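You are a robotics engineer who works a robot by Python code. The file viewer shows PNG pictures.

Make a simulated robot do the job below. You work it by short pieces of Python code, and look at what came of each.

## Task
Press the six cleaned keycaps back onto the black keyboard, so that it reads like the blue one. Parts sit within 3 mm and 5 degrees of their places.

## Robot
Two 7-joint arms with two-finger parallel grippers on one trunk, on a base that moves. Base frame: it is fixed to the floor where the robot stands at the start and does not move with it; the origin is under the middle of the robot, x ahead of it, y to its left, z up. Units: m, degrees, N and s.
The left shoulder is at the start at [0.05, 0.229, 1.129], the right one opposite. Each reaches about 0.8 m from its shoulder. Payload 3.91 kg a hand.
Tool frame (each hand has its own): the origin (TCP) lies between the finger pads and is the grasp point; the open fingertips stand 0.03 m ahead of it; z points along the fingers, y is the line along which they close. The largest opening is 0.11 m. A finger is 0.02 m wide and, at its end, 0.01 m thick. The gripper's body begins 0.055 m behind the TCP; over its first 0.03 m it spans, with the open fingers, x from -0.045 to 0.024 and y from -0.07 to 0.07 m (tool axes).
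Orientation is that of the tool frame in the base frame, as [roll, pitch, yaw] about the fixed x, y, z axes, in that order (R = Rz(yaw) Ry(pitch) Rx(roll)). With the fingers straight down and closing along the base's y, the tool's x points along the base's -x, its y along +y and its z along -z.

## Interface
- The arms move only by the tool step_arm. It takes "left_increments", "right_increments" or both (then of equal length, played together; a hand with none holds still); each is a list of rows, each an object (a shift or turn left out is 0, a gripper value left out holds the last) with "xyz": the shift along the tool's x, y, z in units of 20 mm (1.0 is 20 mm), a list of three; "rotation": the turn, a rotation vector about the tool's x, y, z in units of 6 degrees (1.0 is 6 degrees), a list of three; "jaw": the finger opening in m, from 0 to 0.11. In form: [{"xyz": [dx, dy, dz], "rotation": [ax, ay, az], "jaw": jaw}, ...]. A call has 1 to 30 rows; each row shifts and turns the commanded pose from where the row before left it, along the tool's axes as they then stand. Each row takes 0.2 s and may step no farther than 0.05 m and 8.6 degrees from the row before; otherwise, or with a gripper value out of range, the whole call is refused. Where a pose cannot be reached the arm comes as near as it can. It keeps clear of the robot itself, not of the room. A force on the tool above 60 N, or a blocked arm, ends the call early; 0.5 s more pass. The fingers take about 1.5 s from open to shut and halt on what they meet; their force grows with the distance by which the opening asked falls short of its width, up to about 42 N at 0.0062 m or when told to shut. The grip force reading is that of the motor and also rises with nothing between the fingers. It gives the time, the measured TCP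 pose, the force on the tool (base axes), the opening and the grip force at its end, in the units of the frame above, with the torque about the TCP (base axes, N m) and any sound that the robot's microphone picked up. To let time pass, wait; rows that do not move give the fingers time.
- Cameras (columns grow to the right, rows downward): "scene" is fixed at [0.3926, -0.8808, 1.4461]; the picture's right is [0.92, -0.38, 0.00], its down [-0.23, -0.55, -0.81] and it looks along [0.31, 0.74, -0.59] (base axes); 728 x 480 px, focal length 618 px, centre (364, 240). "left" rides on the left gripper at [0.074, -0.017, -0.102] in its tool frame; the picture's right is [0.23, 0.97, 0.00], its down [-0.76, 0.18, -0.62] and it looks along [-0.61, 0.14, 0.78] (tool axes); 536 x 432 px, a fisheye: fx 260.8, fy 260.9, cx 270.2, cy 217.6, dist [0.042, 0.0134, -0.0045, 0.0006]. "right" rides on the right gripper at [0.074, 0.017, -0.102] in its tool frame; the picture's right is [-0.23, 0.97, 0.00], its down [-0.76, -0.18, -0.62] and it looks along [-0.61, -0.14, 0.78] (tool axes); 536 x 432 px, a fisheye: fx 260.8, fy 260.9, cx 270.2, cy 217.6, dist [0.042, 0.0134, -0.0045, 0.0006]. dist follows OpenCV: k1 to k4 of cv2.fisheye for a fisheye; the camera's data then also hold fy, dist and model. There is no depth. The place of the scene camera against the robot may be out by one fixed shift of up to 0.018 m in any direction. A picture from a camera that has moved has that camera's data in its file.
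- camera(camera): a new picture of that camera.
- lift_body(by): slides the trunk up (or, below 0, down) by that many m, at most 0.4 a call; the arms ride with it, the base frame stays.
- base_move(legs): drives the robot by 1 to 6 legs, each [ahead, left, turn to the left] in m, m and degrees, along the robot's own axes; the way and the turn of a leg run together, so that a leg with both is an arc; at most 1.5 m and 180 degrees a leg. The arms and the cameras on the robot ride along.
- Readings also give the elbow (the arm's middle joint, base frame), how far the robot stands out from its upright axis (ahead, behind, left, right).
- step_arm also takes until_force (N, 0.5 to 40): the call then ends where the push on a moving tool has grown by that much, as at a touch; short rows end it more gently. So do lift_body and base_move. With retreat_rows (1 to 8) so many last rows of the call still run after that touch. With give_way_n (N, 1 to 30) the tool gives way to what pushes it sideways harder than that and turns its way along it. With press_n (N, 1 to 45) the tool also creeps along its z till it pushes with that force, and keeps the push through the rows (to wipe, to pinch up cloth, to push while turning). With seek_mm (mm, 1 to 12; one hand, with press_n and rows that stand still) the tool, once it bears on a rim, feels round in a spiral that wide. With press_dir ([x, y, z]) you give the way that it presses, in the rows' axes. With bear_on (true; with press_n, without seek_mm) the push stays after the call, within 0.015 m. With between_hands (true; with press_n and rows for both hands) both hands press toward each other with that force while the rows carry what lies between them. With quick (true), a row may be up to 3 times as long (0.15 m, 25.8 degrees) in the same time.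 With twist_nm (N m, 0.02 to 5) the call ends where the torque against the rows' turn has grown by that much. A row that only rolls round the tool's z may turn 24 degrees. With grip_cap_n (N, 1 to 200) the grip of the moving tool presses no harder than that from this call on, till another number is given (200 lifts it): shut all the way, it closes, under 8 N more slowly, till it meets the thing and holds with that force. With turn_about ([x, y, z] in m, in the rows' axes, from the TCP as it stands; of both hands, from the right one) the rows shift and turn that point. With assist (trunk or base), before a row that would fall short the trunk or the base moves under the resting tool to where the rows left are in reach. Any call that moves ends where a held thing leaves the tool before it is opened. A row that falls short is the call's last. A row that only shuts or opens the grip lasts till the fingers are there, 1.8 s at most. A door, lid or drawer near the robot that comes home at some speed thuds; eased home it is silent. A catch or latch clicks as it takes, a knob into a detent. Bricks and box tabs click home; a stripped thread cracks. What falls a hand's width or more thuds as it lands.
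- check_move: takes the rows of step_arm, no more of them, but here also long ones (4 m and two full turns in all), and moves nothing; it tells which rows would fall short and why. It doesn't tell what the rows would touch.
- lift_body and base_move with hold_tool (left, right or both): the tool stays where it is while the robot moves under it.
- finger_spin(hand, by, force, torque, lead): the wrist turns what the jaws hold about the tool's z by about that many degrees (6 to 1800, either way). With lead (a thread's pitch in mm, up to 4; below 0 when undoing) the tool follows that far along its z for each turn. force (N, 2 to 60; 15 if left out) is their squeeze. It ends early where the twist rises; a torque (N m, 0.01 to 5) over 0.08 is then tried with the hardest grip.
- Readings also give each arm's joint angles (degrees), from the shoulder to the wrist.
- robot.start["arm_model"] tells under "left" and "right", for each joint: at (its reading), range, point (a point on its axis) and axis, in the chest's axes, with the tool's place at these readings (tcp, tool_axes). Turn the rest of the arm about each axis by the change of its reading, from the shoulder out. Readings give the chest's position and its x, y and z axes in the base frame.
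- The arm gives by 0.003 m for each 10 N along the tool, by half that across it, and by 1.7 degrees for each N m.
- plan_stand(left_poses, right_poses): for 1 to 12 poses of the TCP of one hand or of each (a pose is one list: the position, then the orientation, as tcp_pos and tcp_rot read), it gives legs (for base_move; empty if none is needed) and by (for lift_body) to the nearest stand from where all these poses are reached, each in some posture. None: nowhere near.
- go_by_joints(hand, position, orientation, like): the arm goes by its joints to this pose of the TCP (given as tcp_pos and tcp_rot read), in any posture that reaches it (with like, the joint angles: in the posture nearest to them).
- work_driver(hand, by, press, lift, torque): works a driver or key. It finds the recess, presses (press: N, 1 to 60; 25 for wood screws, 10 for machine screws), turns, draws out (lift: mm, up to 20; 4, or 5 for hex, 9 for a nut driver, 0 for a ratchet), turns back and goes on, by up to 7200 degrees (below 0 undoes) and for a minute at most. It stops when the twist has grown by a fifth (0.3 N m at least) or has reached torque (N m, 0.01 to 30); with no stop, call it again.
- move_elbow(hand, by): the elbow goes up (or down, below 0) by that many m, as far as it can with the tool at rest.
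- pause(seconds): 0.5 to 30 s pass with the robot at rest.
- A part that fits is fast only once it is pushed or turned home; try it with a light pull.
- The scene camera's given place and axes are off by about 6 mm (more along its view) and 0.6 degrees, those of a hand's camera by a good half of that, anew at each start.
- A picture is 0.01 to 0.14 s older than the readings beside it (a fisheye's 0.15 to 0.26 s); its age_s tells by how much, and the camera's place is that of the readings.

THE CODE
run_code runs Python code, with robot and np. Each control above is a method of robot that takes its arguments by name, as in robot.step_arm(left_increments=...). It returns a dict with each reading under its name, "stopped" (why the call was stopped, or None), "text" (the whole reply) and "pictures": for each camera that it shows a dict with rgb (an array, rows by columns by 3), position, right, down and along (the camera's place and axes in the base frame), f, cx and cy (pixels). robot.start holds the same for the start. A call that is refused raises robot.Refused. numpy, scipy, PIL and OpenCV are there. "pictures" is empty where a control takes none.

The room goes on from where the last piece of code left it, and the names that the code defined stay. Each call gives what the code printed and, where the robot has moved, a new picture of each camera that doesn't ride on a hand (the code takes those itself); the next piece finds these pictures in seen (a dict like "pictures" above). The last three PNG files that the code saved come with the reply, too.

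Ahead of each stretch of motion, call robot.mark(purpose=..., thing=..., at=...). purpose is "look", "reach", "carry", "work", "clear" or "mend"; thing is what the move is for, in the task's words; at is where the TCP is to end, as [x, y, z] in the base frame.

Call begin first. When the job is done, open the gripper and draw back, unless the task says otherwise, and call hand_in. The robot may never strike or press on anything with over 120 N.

Request:
begin()

```text
The code runs in /workdir/runs/start0.
time_s: 0.0
left_tcp_pos: [0.4117, -0.054, 1.0607]
left_tcp_rot: [-180.0, 0.1, -179.9]
left_ft_force: [-0.2, 0.7, -0.4]
left_torque: [-0.02, -0.01, 0.03]
left_grip_width: 0.1098
left_grasp_force: 0.1
left_joint angles: [93.6, 2.9, -71.9, 85.1, 92.2, -108.5, 83.3]
left_elbow: [0.3596, 0.227, 1.1512]
right_tcp_pos: [0.295, -0.2935, 1.1363]
right_tcp_rot: [179.9, -0.1, 179.8]
right_ft_force: [0.6, -0.1, -0.6]
right_torque: [0.01, -0.02, 0.03]
right_grip_width: 0.1099
right_grasp_force: 0.0
right_joint angles: [-4.0, 118.2, 34.4, 124.1, -50.3, 95.6, -134.0]
right_elbow: [0.0758, -0.4991, 1.286]
trunk travel left (down, up): [-0.349, 0.154]
robot x, y, heading: [0.0002, -0.0002, -0.1]
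stands out: [0.458, 0.295, 0.295, 0.57]
chest position: [-0.0005, 0.0002, 1.1281]
chest axes: [[1.0, 0.0, 0.0], [0.0, 1.0, 0.0], [0.0, 0.0, 1.0]]
at 0 s; pictures: scene
```

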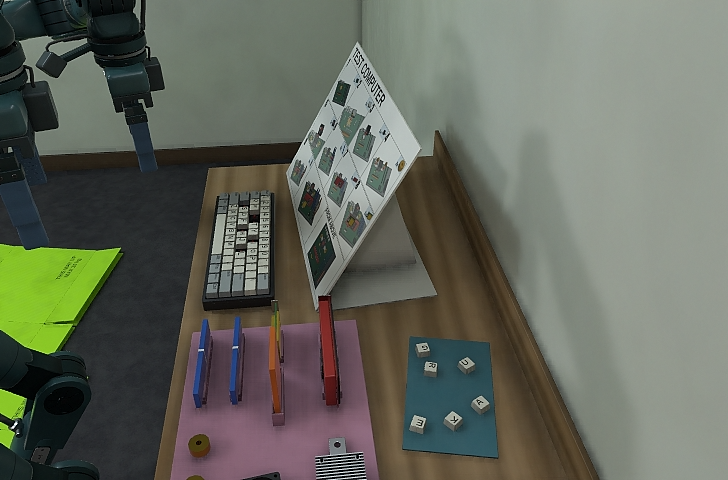

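```python
from PIL import Image
import cv2
print(robot.start.keys())
def save(p,name,scale=1):
    im=Image.fromarray(p['rgb'])
    if scale!=1: im=im.resize((int(im.width*scale),int(im.height*scale)),Image.LANCZOS)
    im.save(name)
P={}
for c in ['scene','left','right']:
    r=robot.camera(camera=c)
    p=r['pictures'][c]; P[c]=p
    print(c,{k:v for k,v in p.items() if k!='rgb'})
    save(p,c+'.png',2)
print(robot.start['arm_model'])
```

```text
dict_keys(['stopped', 'text', 'time_s', 'left_tcp_pos', 'left_tcp_rot', 'left_ft_force', 'left_torque', 'left_grip_width', 'left_grasp_force', 'left_joint angles', 'left_elbow', 'right_tcp_pos', 'right_tcp_rot', 'right_ft_force', 'right_torque', 'right_grip_width', 'right_grasp_force', 'right_joint angles', 'right_elbow', 'trunk travel left (down, up)', 'robot x, y, heading', 'stands out', 'chest position', 'chest axes', 'pictures', 'arm_model'])
scene {'position': array([ 0.3926, -0.8808,  1.4461]), 'right': array([ 0.9233, -0.3842,  0.    ]), 'down': array([-0.2272, -0.546 , -0.8064]), 'along': array([ 0.3098,  0.7445, -0.5913]), 'f': 618.0, 'cx': 364.0, 'cy': 240.0, 'age_s': 0.101}
left {'position': array([ 0.3386, -0.0711,  1.1616]), 'right': array([-2.295e-01,  9.733e-01, -3.000e-04]), 'down': array([0.7613, 0.1796, 0.623 ]), 'along': array([ 0.6064,  0.1428, -0.7822]), 'f': 260.8, 'cx': 270.2, 'cy': 217.6, 'fy': 260.9, 'dist': array([ 0.042 ,  0.0134, -0.0045,  0.0006]), 'model': 'fisheye', 'age_s': 0.231}
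right {'position': array([ 0.2212, -0.2762,  1.238 ]), 'right': array([2.275e-01, 9.738e-01, 5.000e-04]), 'down': array([ 0.7608, -0.178 ,  0.6242]), 'along': array([ 0.6079, -0.1417, -0.7812]), 'f': 260.8, 'cx': 270.2, 'cy': 217.6, 'fy': 260.9, 'dist': array([ 0.042 ,  0.0134, -0.0045,  0.0006]), 'model': 'fisheye', 'age_s': 0.159}
{'left': {'at': [93.62, 2.89, -71.9, 85.13, 92.2, -108.51, 83.27], 'range': [[-66.0, 170.0], [-23.0, 147.0], [-147.0, 147.0], [2.0, 144.0], [-164.0, 164.0], [-115.0, 115.0], [-172.0, 172.0]], 'point': [[0.05, 0.1646, 0.0], [0.05, 0.229, 0.0], [0.1427, 0.2337, 0.0059], [0.3596, 0.2256, 0.0258], [0.3902, 0.1378, 0.057], [0.4132, -0.0542, 0.1217], [0.4131, -0.0542, 0.0667]], 'axis': [[0.0, -1.0, 0.0], [-0.0631, 0.0, 0.998], [-0.9967, -0.0504, -0.063], [0.0755, -0.3104, -0.9476], [-0.1126, 0.9416, -0.3174], [-0.9929, -0.1187, 0.0002], [0.0002, -0.0001, 1.0]], 'slides': [False, False, False, False, False, False, False], 'tcp': [0.4131, -0.0542, -0.0683], 'tool_axes': [[-1.0, -0.0015, 0.0002], [-0.0015, 1.0, 0.0001], [-0.0002, 0.0001, -1.0]]}, 'right': {'at': [-3.96, 118.18, 34.36, 124.14, -50.26, 95.64, -133.96], 'range': [[-66.0, 170.0], [-23.0, 147.0], [-147.0, 147.0], [2.0, 144.0], [-164.0, 164.0], [-115.0, 115.0], [-172.0, 172.0]], 'point': [[0.05, -0.1646, 0.0], [0.05, -0.229, 0.0], [0.053, -0.311, 0.0438], [0.0773, -0.4969, 0.1548], [0.1539, -0.4398, 0.1771], [0.295, -0.2939, 0.1973], [0.295, -0.2939, 0.1423]], 'axis': [[0.0, -1.0, 0.0], [-0.9976, 0.0, 0.0691], [0.0327, -0.8814, 0.4712], [-0.5127, 0.3899, 0.7649], [0.6918, 0.7153, 0.0991], [-0.7188, 0.6952, -0.0003], [0.0008, 0.0004, -1.0]], 'slides': [False, False, False, False, False, False, False], 'tcp': [0.2951, -0.2939, 0.0073], 'tool_axes': [[-1.0, 0.0014, -0.0008], [0.0014, 1.0, 0.0004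], [0.0008, 0.0004, -1.0]]}}
at 0 s; pictures: scene.png, left.png, right.png
```

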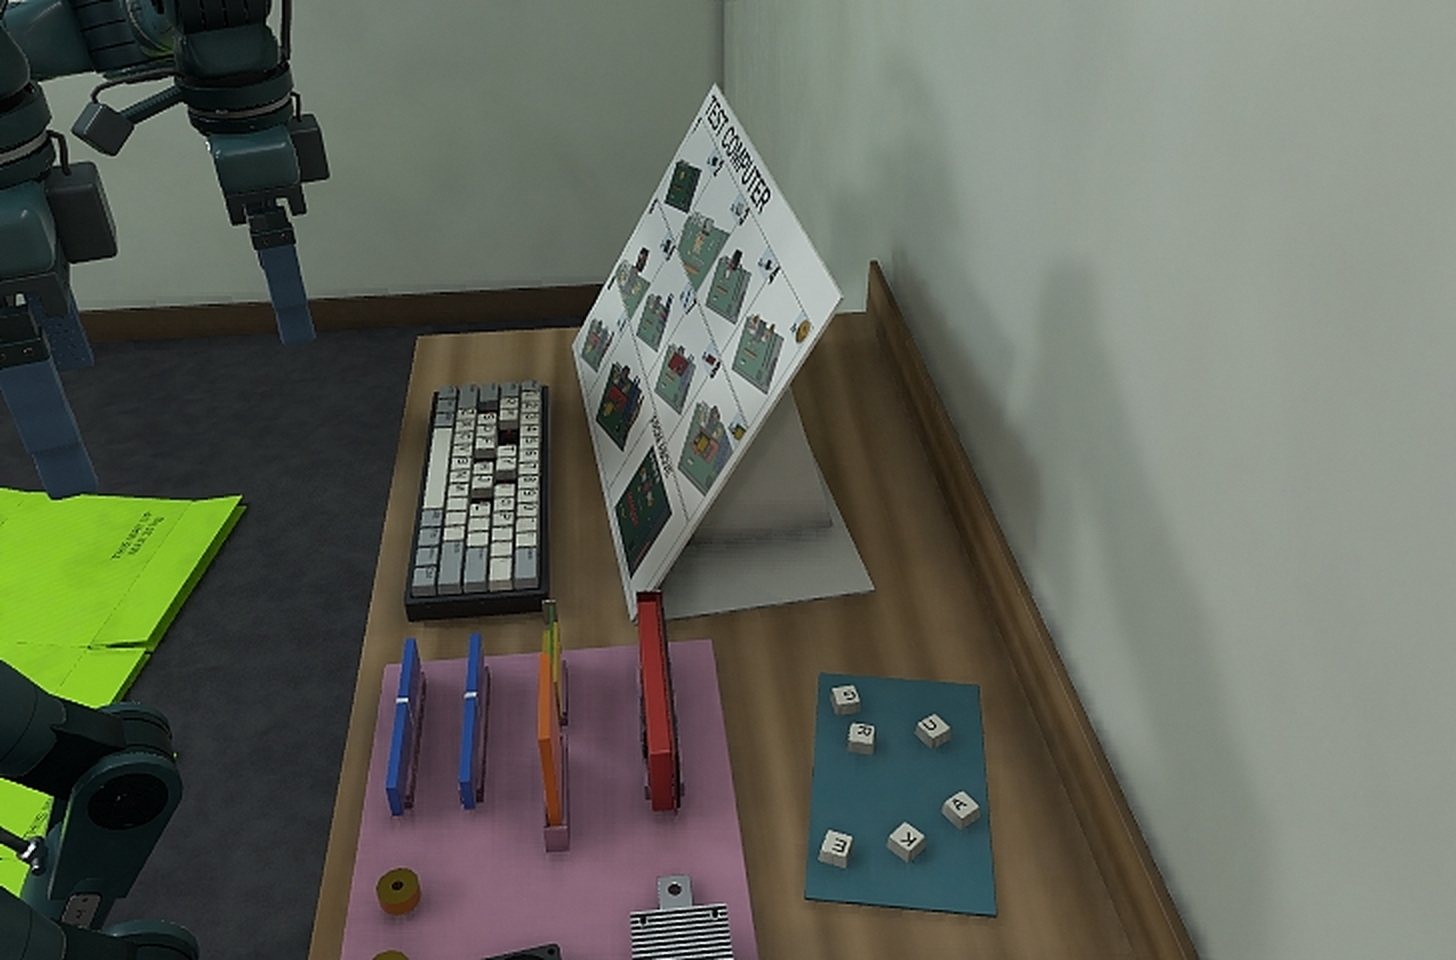

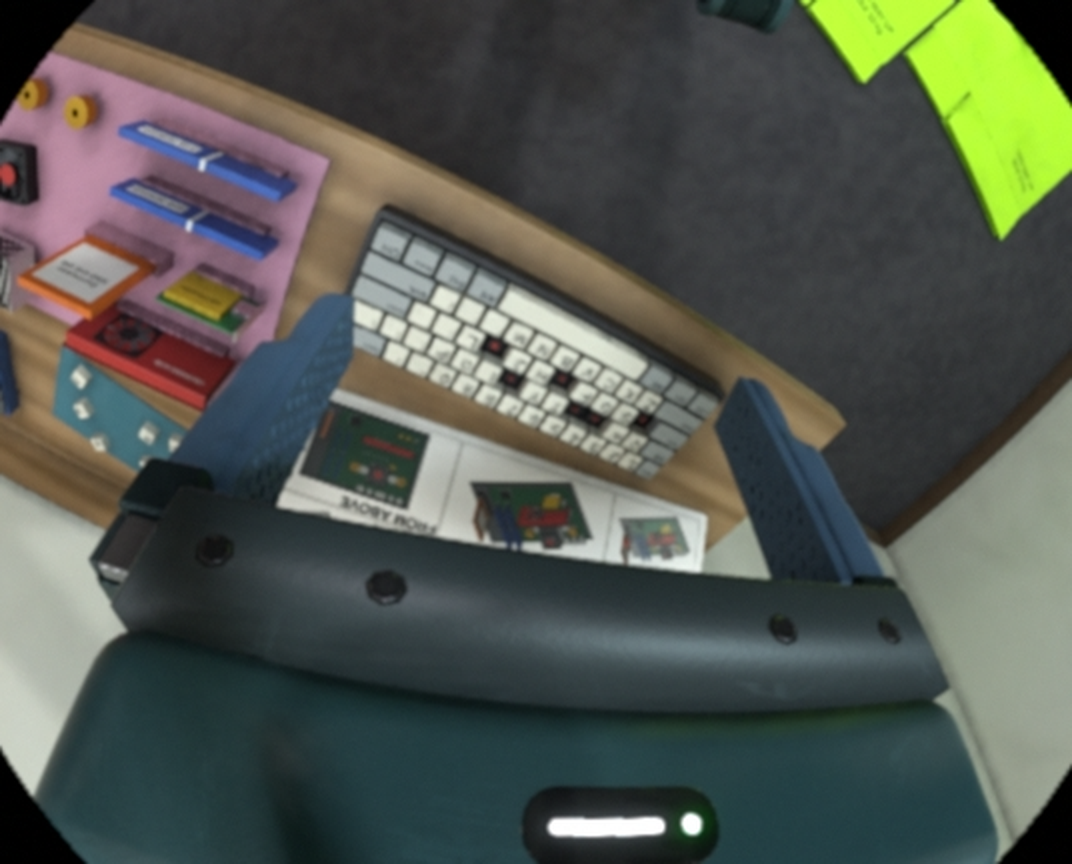

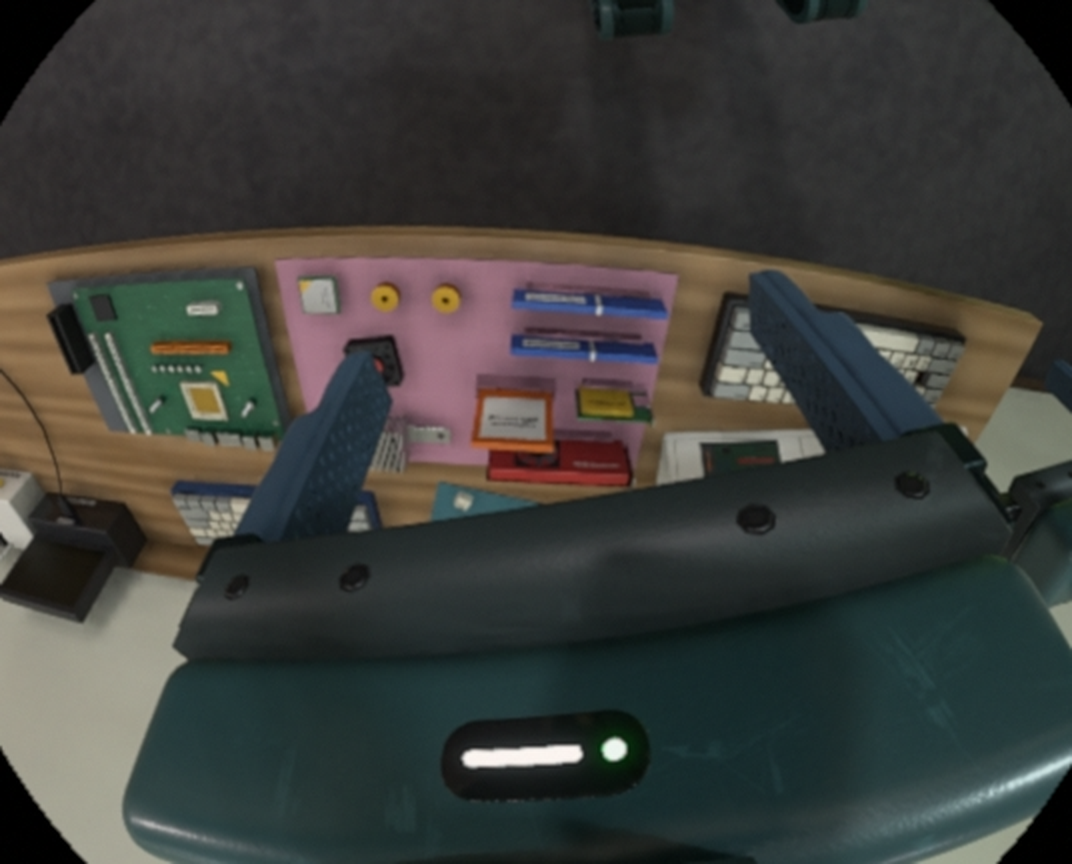

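```python
from scipy.spatial.transform import Rotation as Rot
def ray(p,u,v):
    if p.get('model')=='fisheye':
        K=np.array([[p['f'],0,p['cx']],[0,p['fy'],p['cy']],[0,0,1]])
        xd=(u-p['cx'])/p['f']; yd=(v-p['cy'])/p['fy']; rd=np.hypot(xd,yd)
        k=p['dist']; th=rd
        for _ in range(20):
            f=th*(1+k[0]*th**2+k[1]*th**4+k[2]*th**6+k[3]*th**8)-rd
            df=1+3*k[0]*th**2+5*k[1]*th**4+7*k[2]*th**6+9*k[3]*th**8
            th-=f/df
        c=np.array([np.sin(th)*xd/max(rd,1e-9),np.sin(th)*yd/max(rd,1e-9),np.cos(th)])
    else:
        c=np.array([(u-p['cx'])/p['f'],(v-p['cy'])/p['f'],1.])
    d=c[0]*np.array(p['right'])+c[1]*np.array(p['down'])+c[2]*np.array(p['along'])
    return np.array(p['position']),d/np.linalg.norm(d)
def proj(p,X):
    X=np.atleast_2d(X)-np.array(p['position'])
    x=X@np.array(p['right']);y=X@np.array(p['down']);z=X@np.array(p['along'])
    if p.get('model')=='fisheye':
        r=np.hypot(x,y); th=np.arctan2(r,z);k=p['dist']
        td=th*(1+k[0]*th**2+k[1]*th**4+k[2]*th**6+k[3]*th**8)
        return np.stack([p['cx']+p['f']*td*x/np.maximum(r,1e-12),p['cy']+p['fy']*td*y/np.maximum(r,1e-12)],-1)
    return np.stack([p['cx']+p['f']*x/z,p['cy']+p['f']*y/z],-1)
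def tri(rays):
    A=np.zeros((3,3));b=np.zeros(3)
    for o,d in rays:
        M=np.eye(3)-np.outer(d,d);A+=M;b+=M@o
    X=np.linalg.solve(A,b)
    return X,[float(np.linalg.norm(np.cross(X-o,d))) for o,d in rays]
def onz(p,u,v,z):
    o,d=ray(p,u,v);return o+d*(z-o[2])/d[2]
def crop(p,box,name,s=6):
    im=Image.fromarray(p['rgb']).crop(box); im=im.resize((im.width*s,im.height*s),Image.BICUBIC); im.save(name)
def ortho(p,xr,yr,z,res=0.0004):
    # picture: up = +x, left = +y
    xs=np.arange(xr[1],xr[0],-res); ys=np.arange(yr[1],yr[0],-res)
    Y,X=np.meshgrid(ys,xs)
    uv=proj(p,np.stack([X.ravel(),Y.ravel(),np.full(X.size,z)],-1)).reshape(*X.shape,2).astype(np.float32)
    return cv2.remap(p['rgb'],uv[...,0],uv[...,1],cv2.INTER_CUBIC)
crop(P['scene'],(190,180,300,320),'a.png',8)
crop(P['scene'],(390,325,510,465),'b.png',8)
crop(P['left'],(160,90,380,250),'c.png',6)
```

```text
at 0 s; pictures: a.png, b.png, c.png
```

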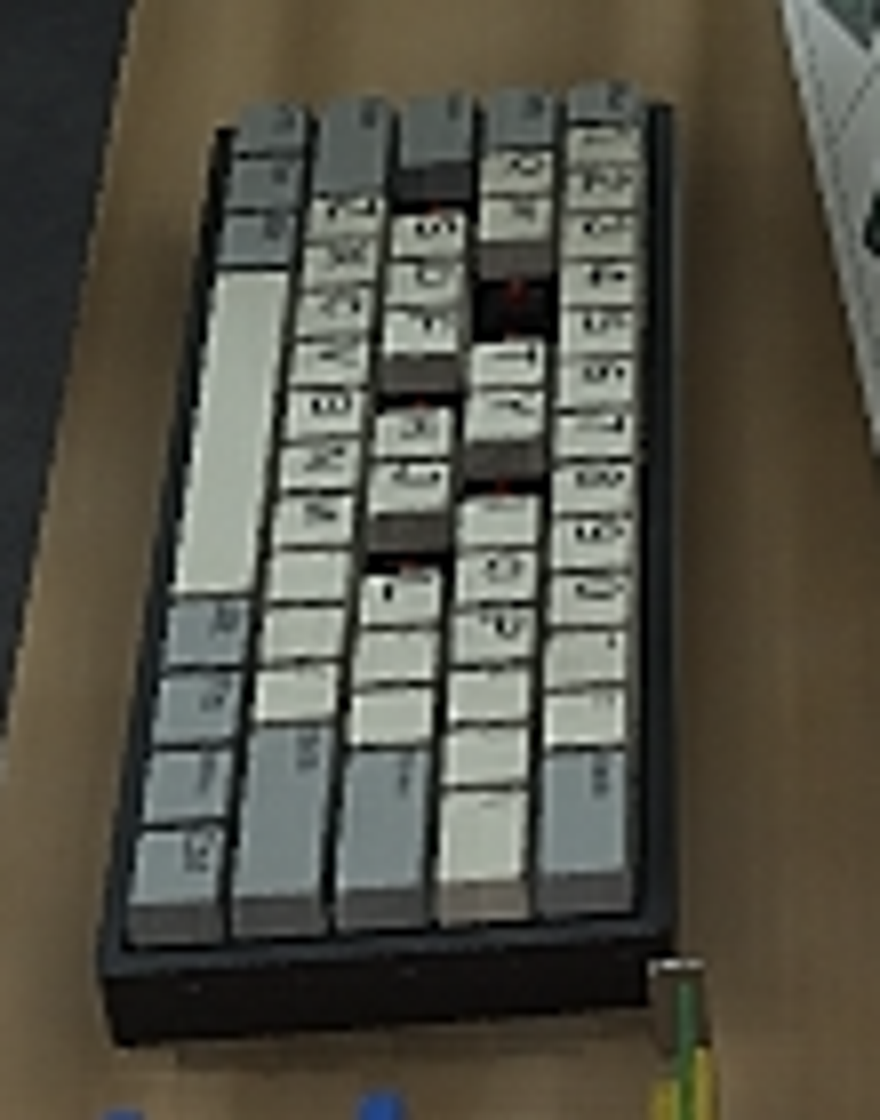

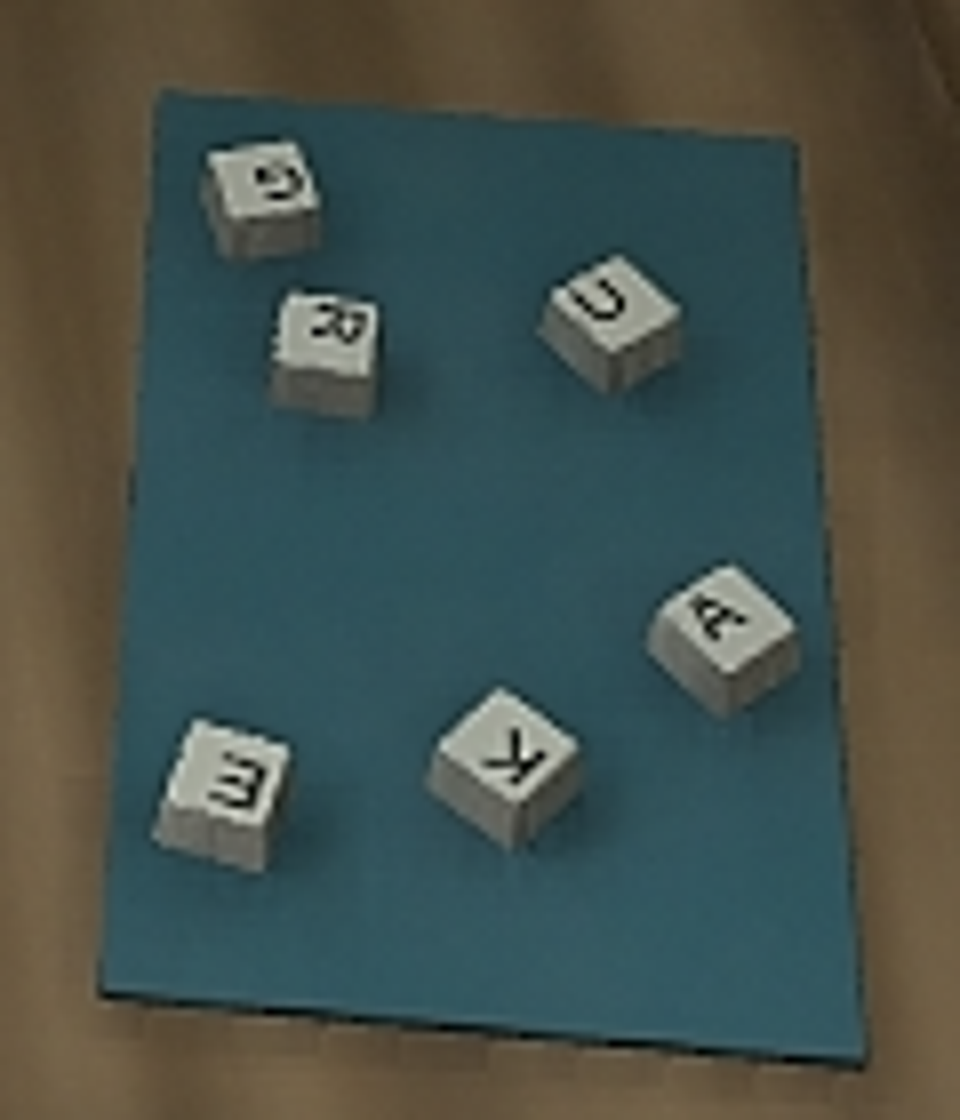

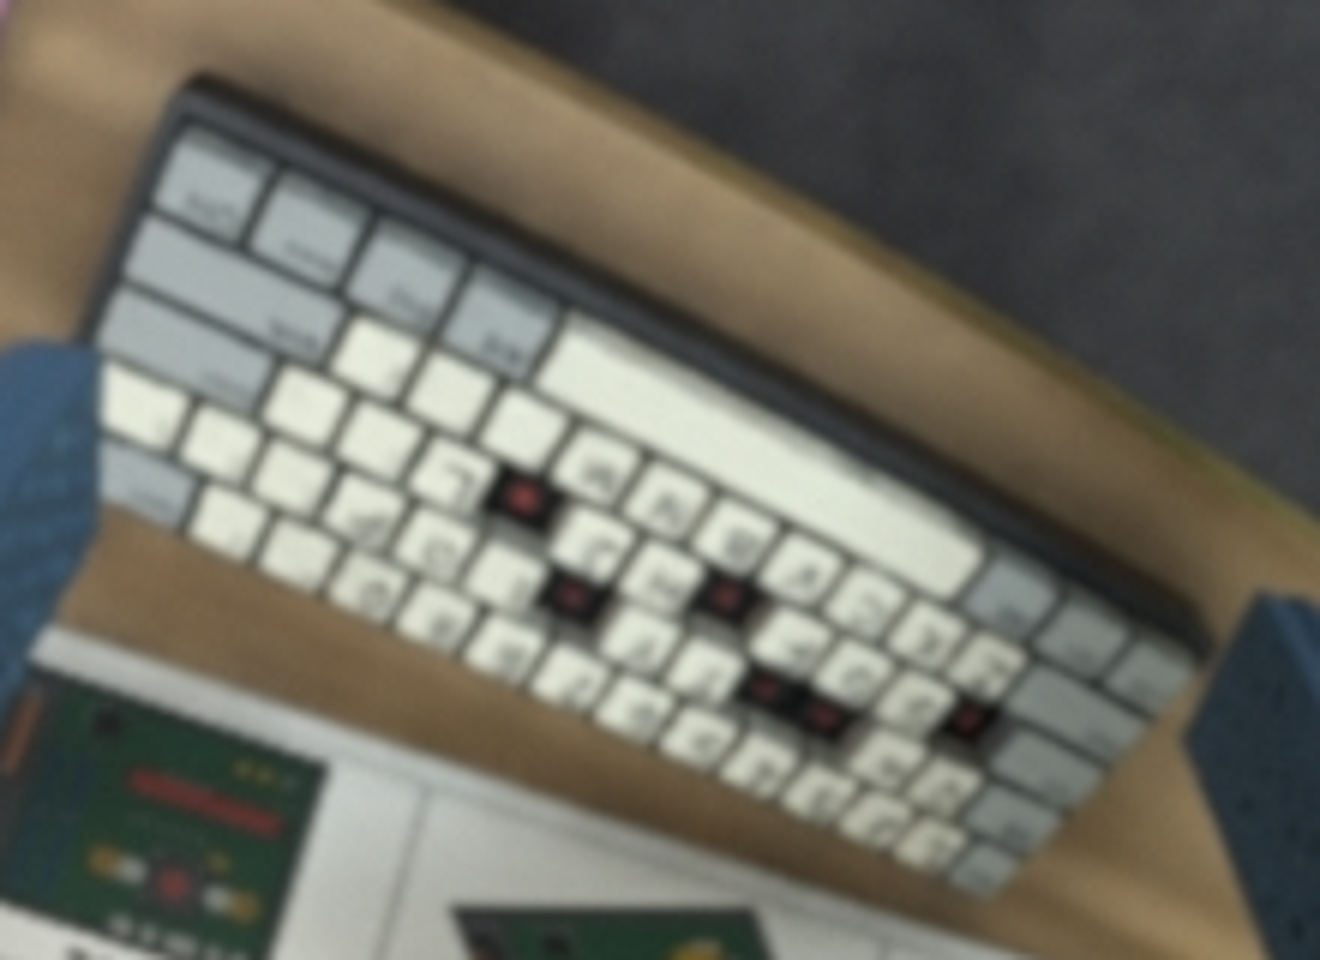

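```python
def un(X,Y,x0,y0,s): return (x0+(X+0.5)/s-0.5,y0+(Y+0.5)/s-0.5)
S=lambda X,Y:un(X,Y,190,180,8); L=lambda X,Y:un(X,Y,160,90,6)
pairs={'rctrl':((178,868),(207,183)),'menu':((187,785),(305,236)),'ralt':((207,632),(497,333)),'slash':((298,694),(380,355)),'M':((314,519),(596,462)),'Z':((347,216),(987,672)),'L':((401,599),(453,472)),'=':((584,717),(228,526)),'1':((604,142),(925,846)),'Q':((516,170),(940,794))}
for k,(a,b) in pairs.items():
    X,e=tri([ray(P['scene'],*S(*a)),ray(P['left'],*L(*b))]);print(k,X.round(4),np.round(e,4))
B=lambda X,Y:un(X,Y,390,325,8)
# E cap in three pictures
print(tri([ray(P['scene'],*B(230,770)),ray(P['left'],81/2,376/2),ray(P['right'],463/2,500/2)]))
# mat corner near E
print(tri([ray(P['scene'],*B(100,990)),ray(P['left'],63/2,345/2),ray(P['right'],439/2,482/2)]))
# pink mat corner
print(tri([ray(P['scene'],385/2,665/2),ray(P['left'],329/2,160/2),ray(P['right'],677/2,275/2)]))
print(tri([ray(P['scene'],416/2,337/2),ray(P['left'],846/2,425/2),ray(P['right'],1041/2,322/2)]))
```

```text
rctrl [ 0.4535 -0.1436  0.8413] [0.0011 0.0011]
menu [ 0.4605 -0.1209  0.8424] [0.0018 0.0018]
ralt [ 0.4737 -0.0764  0.8437] [0.0019 0.0019]
slash [ 0.4858 -0.1009  0.8418] [0.0013 0.0013]
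M [ 0.5007 -0.0487  0.8443] [0.0011 0.0011]
Z [0.5322 0.0564 0.8474] [0.0017 0.0017]
L [ 0.511  -0.0801  0.8429] [0.0011 0.0011]
= [ 0.5355 -0.1309  0.8435] [0.0017 0.0017]
1 [0.5909 0.0604 0.8487] [0.0001 0.0001]
Q [0.5706 0.0572 0.8495] [0.0015 0.0015]
(array([ 0.63510644, -0.46396837,  0.81472878]), [0.00524764756678895, 0.003090777215695463, 0.007986745935217534])
(array([ 0.60520484, -0.48526989,  0.80750055]), [0.0021973201668556543, 0.004329228039380915, 0.006336394700107193])
(array([ 0.41030604, -0.19643943,  0.81180616]), [0.0007782056704893947, 0.004356604699751667, 0.004217118299442932])
(array([0.52349448, 0.25928986, 0.81701743]), [0.001625220966818608, 0.005228088279635569, 0.005509804405233593])
at 0 s; pictures: none, as the robot has not moved
```

```python
from scipy.optimize import least_squares
rows=[[1]*13+[2],[1.5]+[1]*12+[1.5],[1.75]+[1]*11+[2.25],[2.25]+[1]*10+[2.75],[1.25]*3+[6.25]+[1.25]*4]
names=[['esc']+list('1234567890-=')+['bs'],['tab']+list('QWERTYUIOP[]')+['bsl'],['caps']+list("ASDFGHJKL;'")+['enter'],['lsh']+list('ZXCVBNM,.')+['slash','rsh'],['lctrl','lwin','lalt','space','ralt','rwin','menu','rctrl']]
KEY={}
for r,(ws,ns) in enumerate(zip(rows,names)):
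    u=0
    for w,n in zip(ws,ns):
        KEY[n]=(2-r,7.5-(u+w/2),w);u+=w   # (ahead, left, width) in pitches
def kpos(n,q,pitch=0.01905):
    a,l,w=KEY[n];c,s=np.cos(q[3]),np.sin(q[3])
    return np.array([q[0]+pitch*(c*a-s*l),q[1]+pitch*(s*a+c*l),q[2]])
Lp={k:L(*v[1]) for k,v in pairs.items()}
Lp.update({k:L(*v) for k,v in {'.':(450,392),',':(523,428),"'":(303,404),';':(378,438),']':(220,443),'[':(292,478),'-':(297,558),'I':(505,575),'J':(594,541),'H':(662,577),'N':(668,499),'B':(738,535),'V':(805,571),'C':(868,604),'X':(930,638),'lalt':(1015,597),'lctrl':(1152,672)}.items()})
def res(q): return np.concatenate([proj(P['left'],kpos(k,q))[0]-v for k,v in Lp.items()])
o=least_squares(res,[0.52,-0.03,0.84,-0.28]);qk=o.x;print(qk,np.degrees(qk[3]),np.std(o.fun))
Sp={k:S(*v[0]) for k,v in pairs.items()}
def res(q): return np.concatenate([proj(P['scene'],kpos(k,q))[0]-v for k,v in Sp.items()])
o=least_squares(res,[0.52,-0.03,0.84,-0.28]);print(o.x,np.degrees(o.x[3]),np.std(o.fun))
ims=[ortho(P[c],(0.42,0.64),(-0.2,0.15),qk[2]) for c in ['left','right','scene']]
Image.fromarray(np.vstack(ims)).save('a.png')
crop(P['right'],(340,130,500,220),'b.png',8)
crop(P['right'],(70,220,290,290),'c.png',6)
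```

```text
[ 0.53209011 -0.03024418  0.83558741 -0.29375147] -16.83071925458064 0.4603248586378865
[ 0.52515189 -0.02680015  0.84028484 -0.27913629] -15.993331258970375 0.22216774626245536
at 0 s; pictures: a.png, b.png, c.png
```

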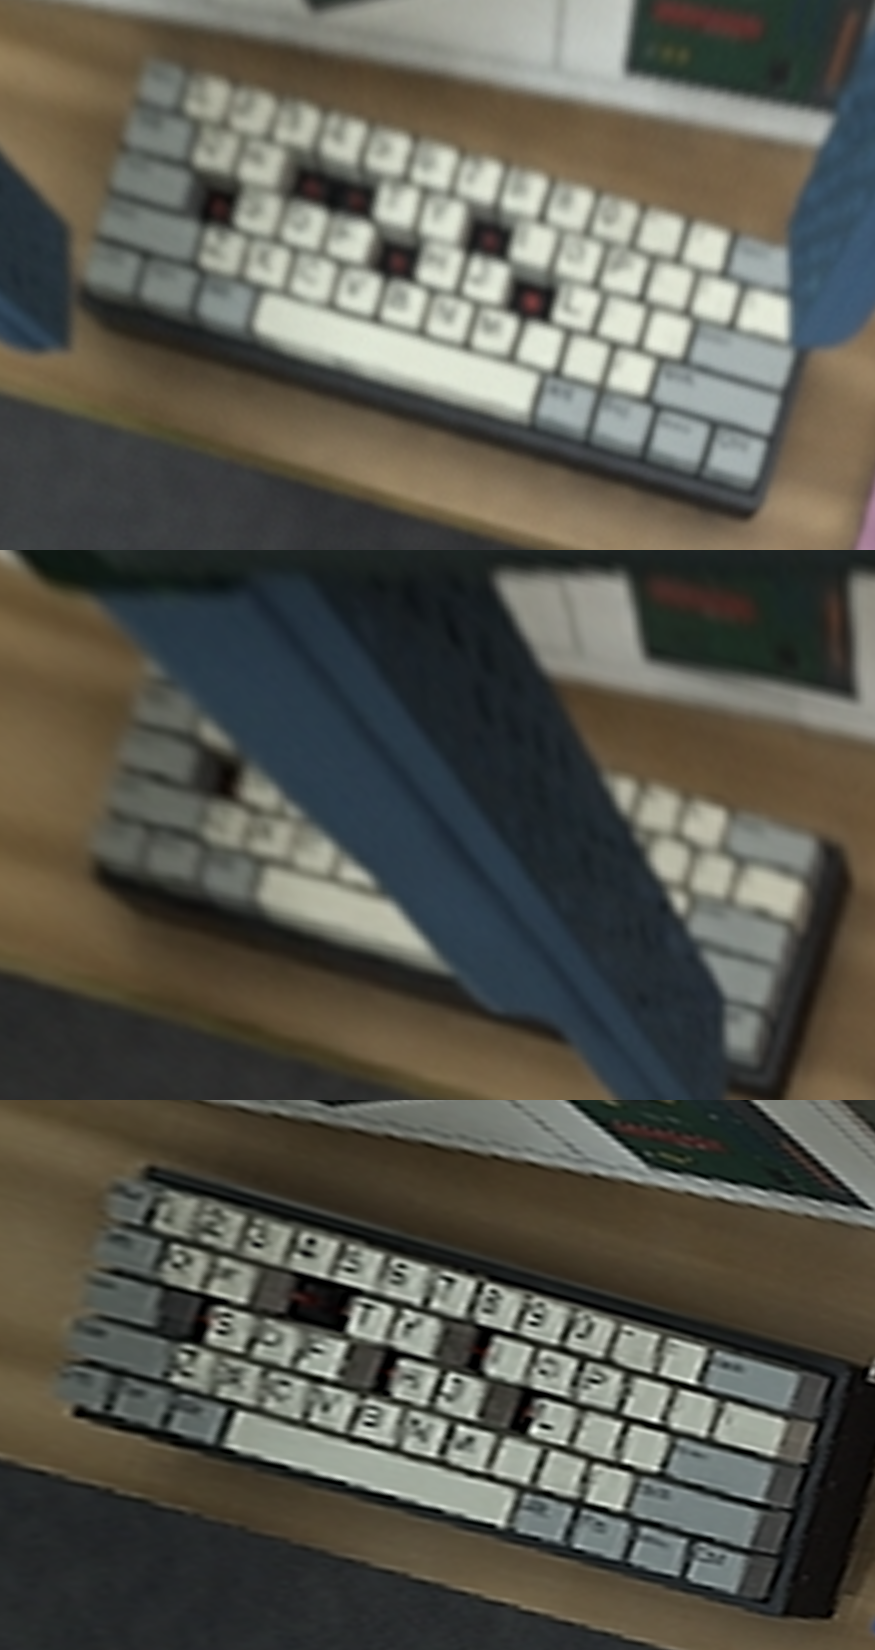

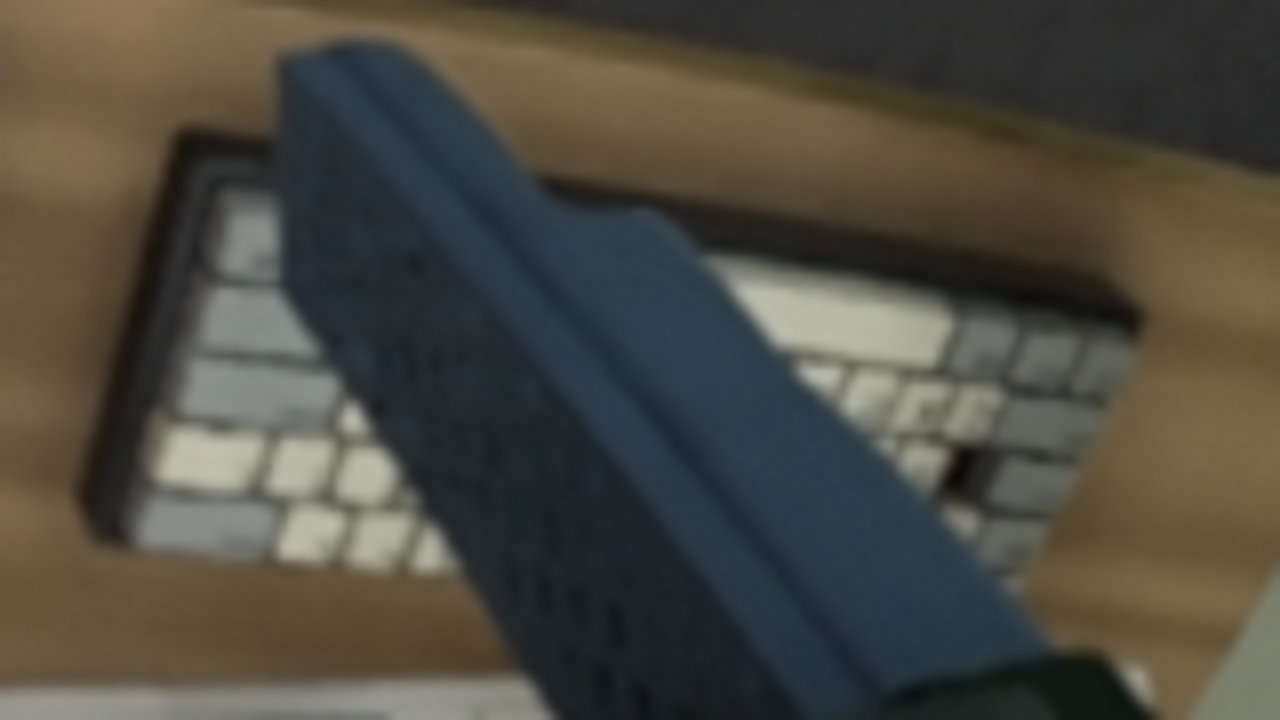

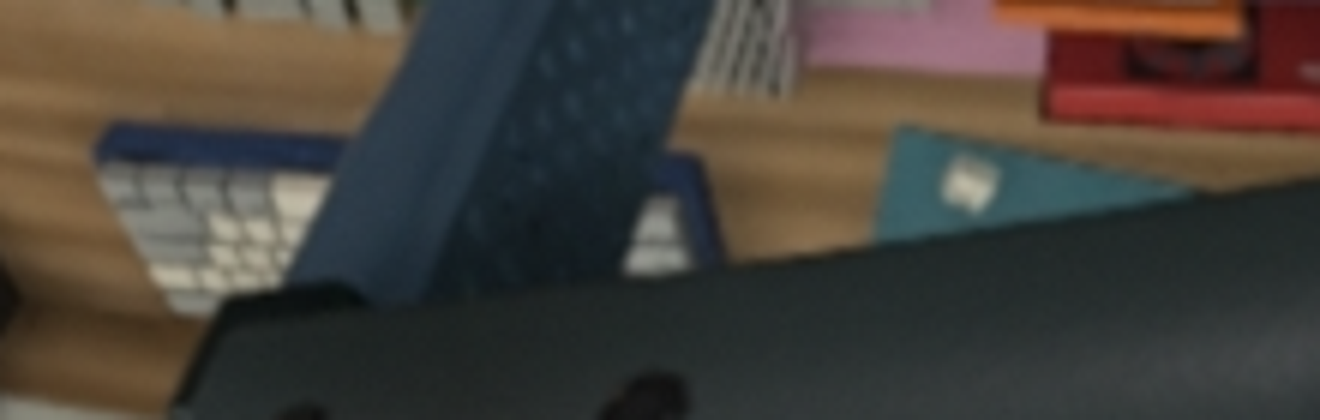

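```python
ps=P['scene']
Image.fromarray(ortho(ps,(0.58,0.82),(-0.56,-0.30),0.821,0.00025)).save('a.png')
tops={'G':[(207,149),(295,140),(320,206),(227,217)],'R':[(287,291),(378,300),(372,373),(277,361)],'U':[(551,294),(620,254),(683,309),(612,351)],'A':[(657,610),(729,563),(797,623),(724,671)],'K':[(437,748),(499,686),(579,741),(516,806)],'E':[(198,718),(292,741),(266,822),(168,796)]}
for k,v in tops.items():
    X=np.array([onz(ps,*B(*a),0.821) for a in v]);d=np.roll(X,-1,0)-X
    print(k,X.mean(0).round(4),(np.linalg.norm(d,axis=1)*1000).round(1),(np.degrees(np.arctan2(d[:,1],d[:,0]))%90).round(1))
zt=0.811
for n,uv in {'sign bl':(572,346),'sign br':(632,620),'base back r':(874,589),'table fl':(416,337),'table f':(308,958),'gpu bottom':(660,810),'back rail':(1165,958),'back rail2':(868,312)}.items():
    print(n,onz(ps,uv[0]/2,uv[1]/2,zt).round(3))
# sign top: in the vertical plane through br and base back r
a=onz(ps,316,310,zt);b=onz(ps,437,294.5,zt);n=np.cross(b-a,[0,0,1]);o,d=ray(ps,843/2,298/2);print('sign top r',o+d*((a-o)@n)/(d@n))
a2=onz(ps,286,173,zt);o,d=ray(ps,715/2,84/2);print('sign top l',o+d*((a2-o)@n)/(d@n))
print('gpu top',tri([ray(ps,661/2,752/2),ray(P['right'],487/2,475/2),ray(P['left'],68/2,342/2)]),tri([ray(ps,651/2,600/2),ray(P['right'],629/2,481/2),ray(P['left'],206/2,399/2)]))
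print('ssd top',tri([ray(ps,544/2,738/2),ray(P['right'],472/2,444/2),ray(P['left'],20/2,281/2)]))
```

```text
G [ 0.6986 -0.3556  0.821 ] [15.7 16.  16.4 16.2] [75.4 78.3 76.4 75.7]
R [ 0.6929 -0.3912  0.821 ] [15.3 16.3 15.8 15.8] [59.8 58.5 57.9 56.8]
U [ 0.7407 -0.404   0.821 ] [15.7 15.3 16.1 15.3] [12.6 13.  12.6 11.6]
A [ 0.7232 -0.4683  0.821 ] [15.8 14.9 15.9 14.8] [13.6 14.2 13.2 13.9]
K [ 0.6793 -0.4767  0.821 ] [16.  15.2 16.3 15.2] [24.5 24.3 24.6 22.9]
E [ 0.638  -0.4643  0.821 ] [14.8 15.8 15.3 15.5] [50.5 48.4 49.4 46.6]
sign bl [0.667 0.193 0.811]
sign br [ 0.59  -0.218  0.811]
base back r [ 0.775 -0.257  0.811]
table fl [0.524 0.273 0.811]
table f [ 0.328 -0.414  0.811]
gpu bottom [ 0.549 -0.393  0.811]
back rail [ 0.778 -0.601  0.811]
back rail2 [0.98  0.141 0.811]
sign top r [ 0.73641275 -0.24858871  1.0675203 ]
sign top l [0.81389434 0.16257249 1.06993391]
gpu top (array([ 0.54890474, -0.40210948,  0.87337313]), [0.0015321404374736317, 0.006580846198776851, 0.006031792176628209]) (array([ 0.58610294, -0.27145392,  0.87285056]), [0.003668668377213031, 0.003872745684056037, 0.001335900379527577])
ssd top (array([ 0.48069387, -0.39439656,  0.90811372]), [0.0005873660222453868, 0.005242184551074703, 0.004792424487013833])
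at 0 s; pictures: a.png
```

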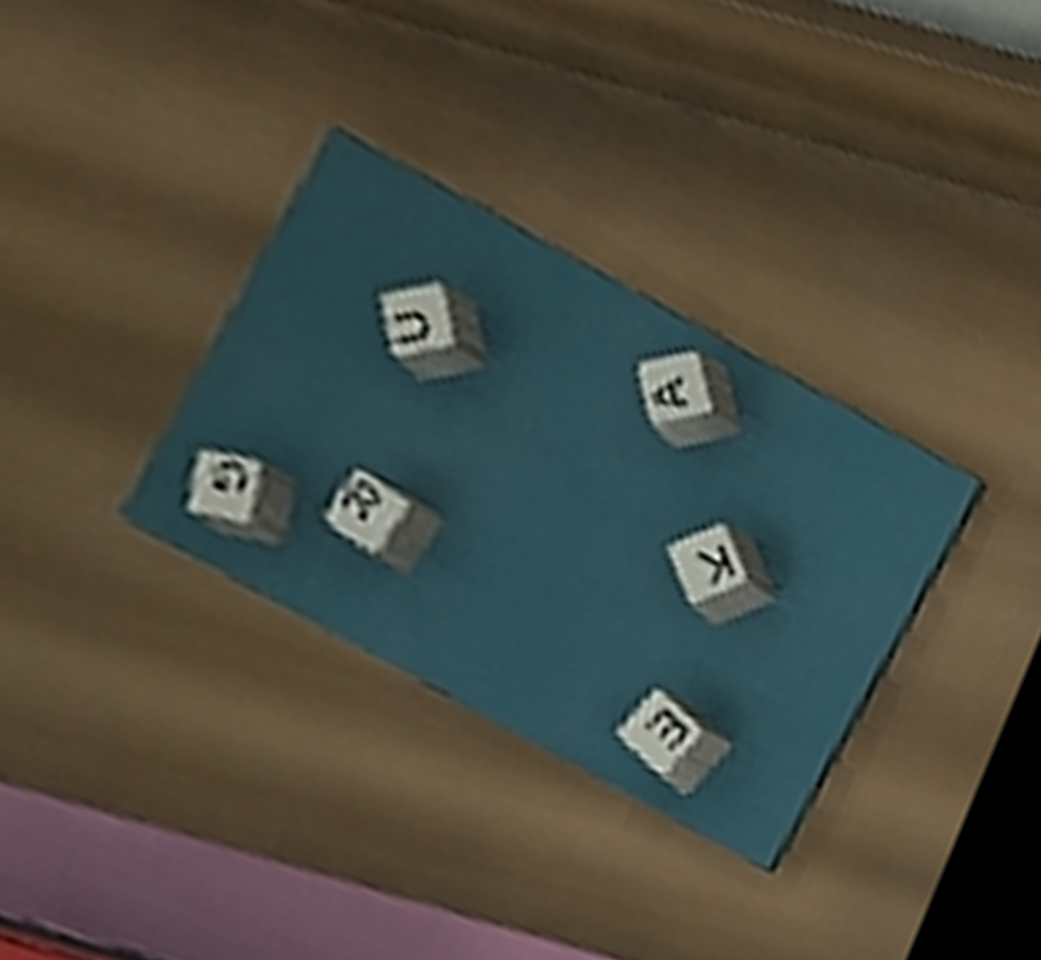

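```python
def Rpsi(psi): return Rot.from_euler('xyz',[180,0,180+psi],degrees=True).as_matrix()
def pose(p,psi): return list(map(float,p))+[180.,0.,float((psi+360)%360-180)]
caps={'R':[0.6929,-0.3912,-32],'G':[0.6986,-0.3556,-103.6],'U':[0.7407,-0.404,102.5],'A':[0.7232,-0.4683,103.7],'K':[0.6793,-0.4767,-155.9],'E':[0.638,-0.4643,-131.3]}
kk={'R':1,'G':1,'K':1,'E':1,'U':0,'A':0}
poses=[pose([c[0],c[1],0.848],c[2]+90*kk[k]) for k,c in caps.items()]+[pose(kpos(k,qk)+[0,0,0.03],-16.4+90*kk[k]) for k in caps]
r=robot.plan_stand(right_poses=poses);print(r['text'])
AM=robot.start['arm_model']
def fk(h,q):
    m=AM[h];T=np.eye(4);pts=[]
    for i in range(7):
        p=np.array(m['point'][i]);pts.append(T[:3,:3]@p+T[:3,3])
        R=Rot.from_rotvec(np.array(m['axis'][i])*np.radians(q[i]-m['at'][i])).as_matrix()
        A=np.eye(4);A[:3,:3]=R;A[:3,3]=p-R@p;T=T@A
    return T[:3,:3]@np.array(m['tcp'])+T[:3,3],T[:3,:3]@np.array(m['tool_axes']).T,np.array(pts)
def ik(h,p,R,base,q0=None,zc=1.128):
    Rb=Rot.from_euler('z',base[2],degrees=True).as_matrix();c=np.array([base[0],base[1],zc])
    pl=Rb.T@(np.array(p)-c);Rl=Rb.T@R;rg=np.array(AM[h]['range'])
    q0=np.array(AM[h]['at'] if q0 is None else q0)
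    def f(q):
        a,b,_=fk(h,q);return np.r_[(a-pl)*1000,Rot.from_matrix(Rl.T@b).as_rotvec()*300,(q-q0)*0.01]
    o=least_squares(f,np.clip(q0,rg[:,0]+1,rg[:,1]-1),bounds=(rg[:,0],rg[:,1]))
    return o.x,np.linalg.norm(o.fun[:6]),(Rb@fk(h,o.x)[2][3]+c)
pt=np.array(AM['right']['point']);print(np.linalg.norm(pt[3]-pt[1]),np.linalg.norm(pt[5]-pt[3]))
for base in [(0.14,-0.10,10),(0.12,-0.10,20)]:
    print(base)
    for k,p_ in zip(list(caps)*2,poses):
        q,e,el=ik('right',p_[:3],Rot.from_euler('xyz',p_[3:],degrees=True).as_matrix(),base);print(k,q.round(),round(e,1),el.round(2))
im=cv2.resize(ps['rgb'][:260,:240],None,fx=4,fy=4,interpolation=cv2.INTER_CUBIC)
tl=np.array(robot.start['left_tcp_pos'])
for X in [P['left']['position'],tl,tl+[0.01,-0.065,-0.03],tl+[-0.01,-0.065,-0.03],tl+[0,0,0.19]]:
    u=(proj(ps,X)[0]+.5)*4;cv2.circle(im,(int(u[0]),int(u[1])),4,(255,0,0),-1)
Image.fromarray(im).save('a.png');crop(ps,(400,110,620,480),'b.png',3)
```

```text
legs: [[0.225, -0.075, 0.0]]
by: 0.0
0.31061027027450333 0.3006801290408131
(0.14, -0.1, 10)
R [ -59.  134.   24.  103.  -90.   44. -172.] 83.5 [ 0.46 -0.49  1.23]
G [ -66.  138.   31.   84.  -62.   53. -133.] 0.0 [ 0.48 -0.47  1.21]
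U [ -62.  147.   -8.   76. -164.  -35. -139.] 104.4 [ 0.49 -0.44  1.23]
A [ -64.  147.  -14.   69. -164.  -43. -141.] 73.4 [ 0.49 -0.45  1.23]
K [-58. 126.  20.  82. -60.  53. -98.] 0.0 [ 0.44 -0.53  1.21]
E [ -52.  119.   19.   94.  -71.   54. -112.] 0.0 [ 0.41 -0.56  1.21]
R [ -66.  147.   58.  117.  -80.   52. -167.] 150.4 [ 0.5  -0.43  1.23]
G [ -66.  147.   58.  120.  -82.   53. -164.] 134.1 [ 0.5  -0.43  1.23]
U [-66. 147.  56. 119. -82.  54. -76.] 105.0 [ 0.5  -0.43  1.23]
A [-66. 147.  60. 118. -80.  50. -76.] 195.5 [ 0.5  -0.43  1.23]
K [ -66.  147.   56.  122.  -83.   54. -162.] 89.6 [ 0.5  -0.43  1.23]
E [ -66.  147.   59.  117.  -80.   52. -167.] 165.8 [ 0.5  -0.43  1.23]
(0.12, -0.1, 20)
R [ -47.  128.    6.  106.  -90.   39. -172.] 82.6 [ 0.47 -0.47  1.24]
G [ -58.  124.   24.   88.  -67.   54. -132.] 0.0 [ 0.48 -0.48  1.21]
U [ -62.  147.  -19.   71. -164.  -43. -132.] 51.9 [ 0.53 -0.38  1.23]
A [ -61.  147.  -26.   71. -164.  -45. -135.] 19.1 [ 0.52 -0.38  1.23]
K [  16.   71.  -12.   85. -109.   92.  -95.] 0.0 [ 0.39 -0.56  1.03]
E [  -6.   83.   -4.   97.  -98.   81. -112.] 0.0 [ 0.37 -0.58  1.09]
R [ -66.  147.   54.  112.  -79.   54. -164.] 93.4 [ 0.53 -0.36  1.23]
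G [ -66.  147.   54.  115.  -81.   55. -160.] 78.8 [ 0.53 -0.36  1.23]
U [-66. 147.  51. 114. -81.  55. -72.] 49.9 [ 0.53 -0.36  1.23]
A [-66. 147.  56. 112. -79.  53. -73.] 137.7 [ 0.53 -0.36  1.23]
K [ -66.  147.   51.  119.  -83.   55. -157.] 36.6 [ 0.53 -0.36  1.23]
E [ -66.  147.   54.  111.  -78.   54. -164.] 108.2 [ 0.53 -0.36  1.23]
at 0 s; pictures: scene, a.png, b.png
```

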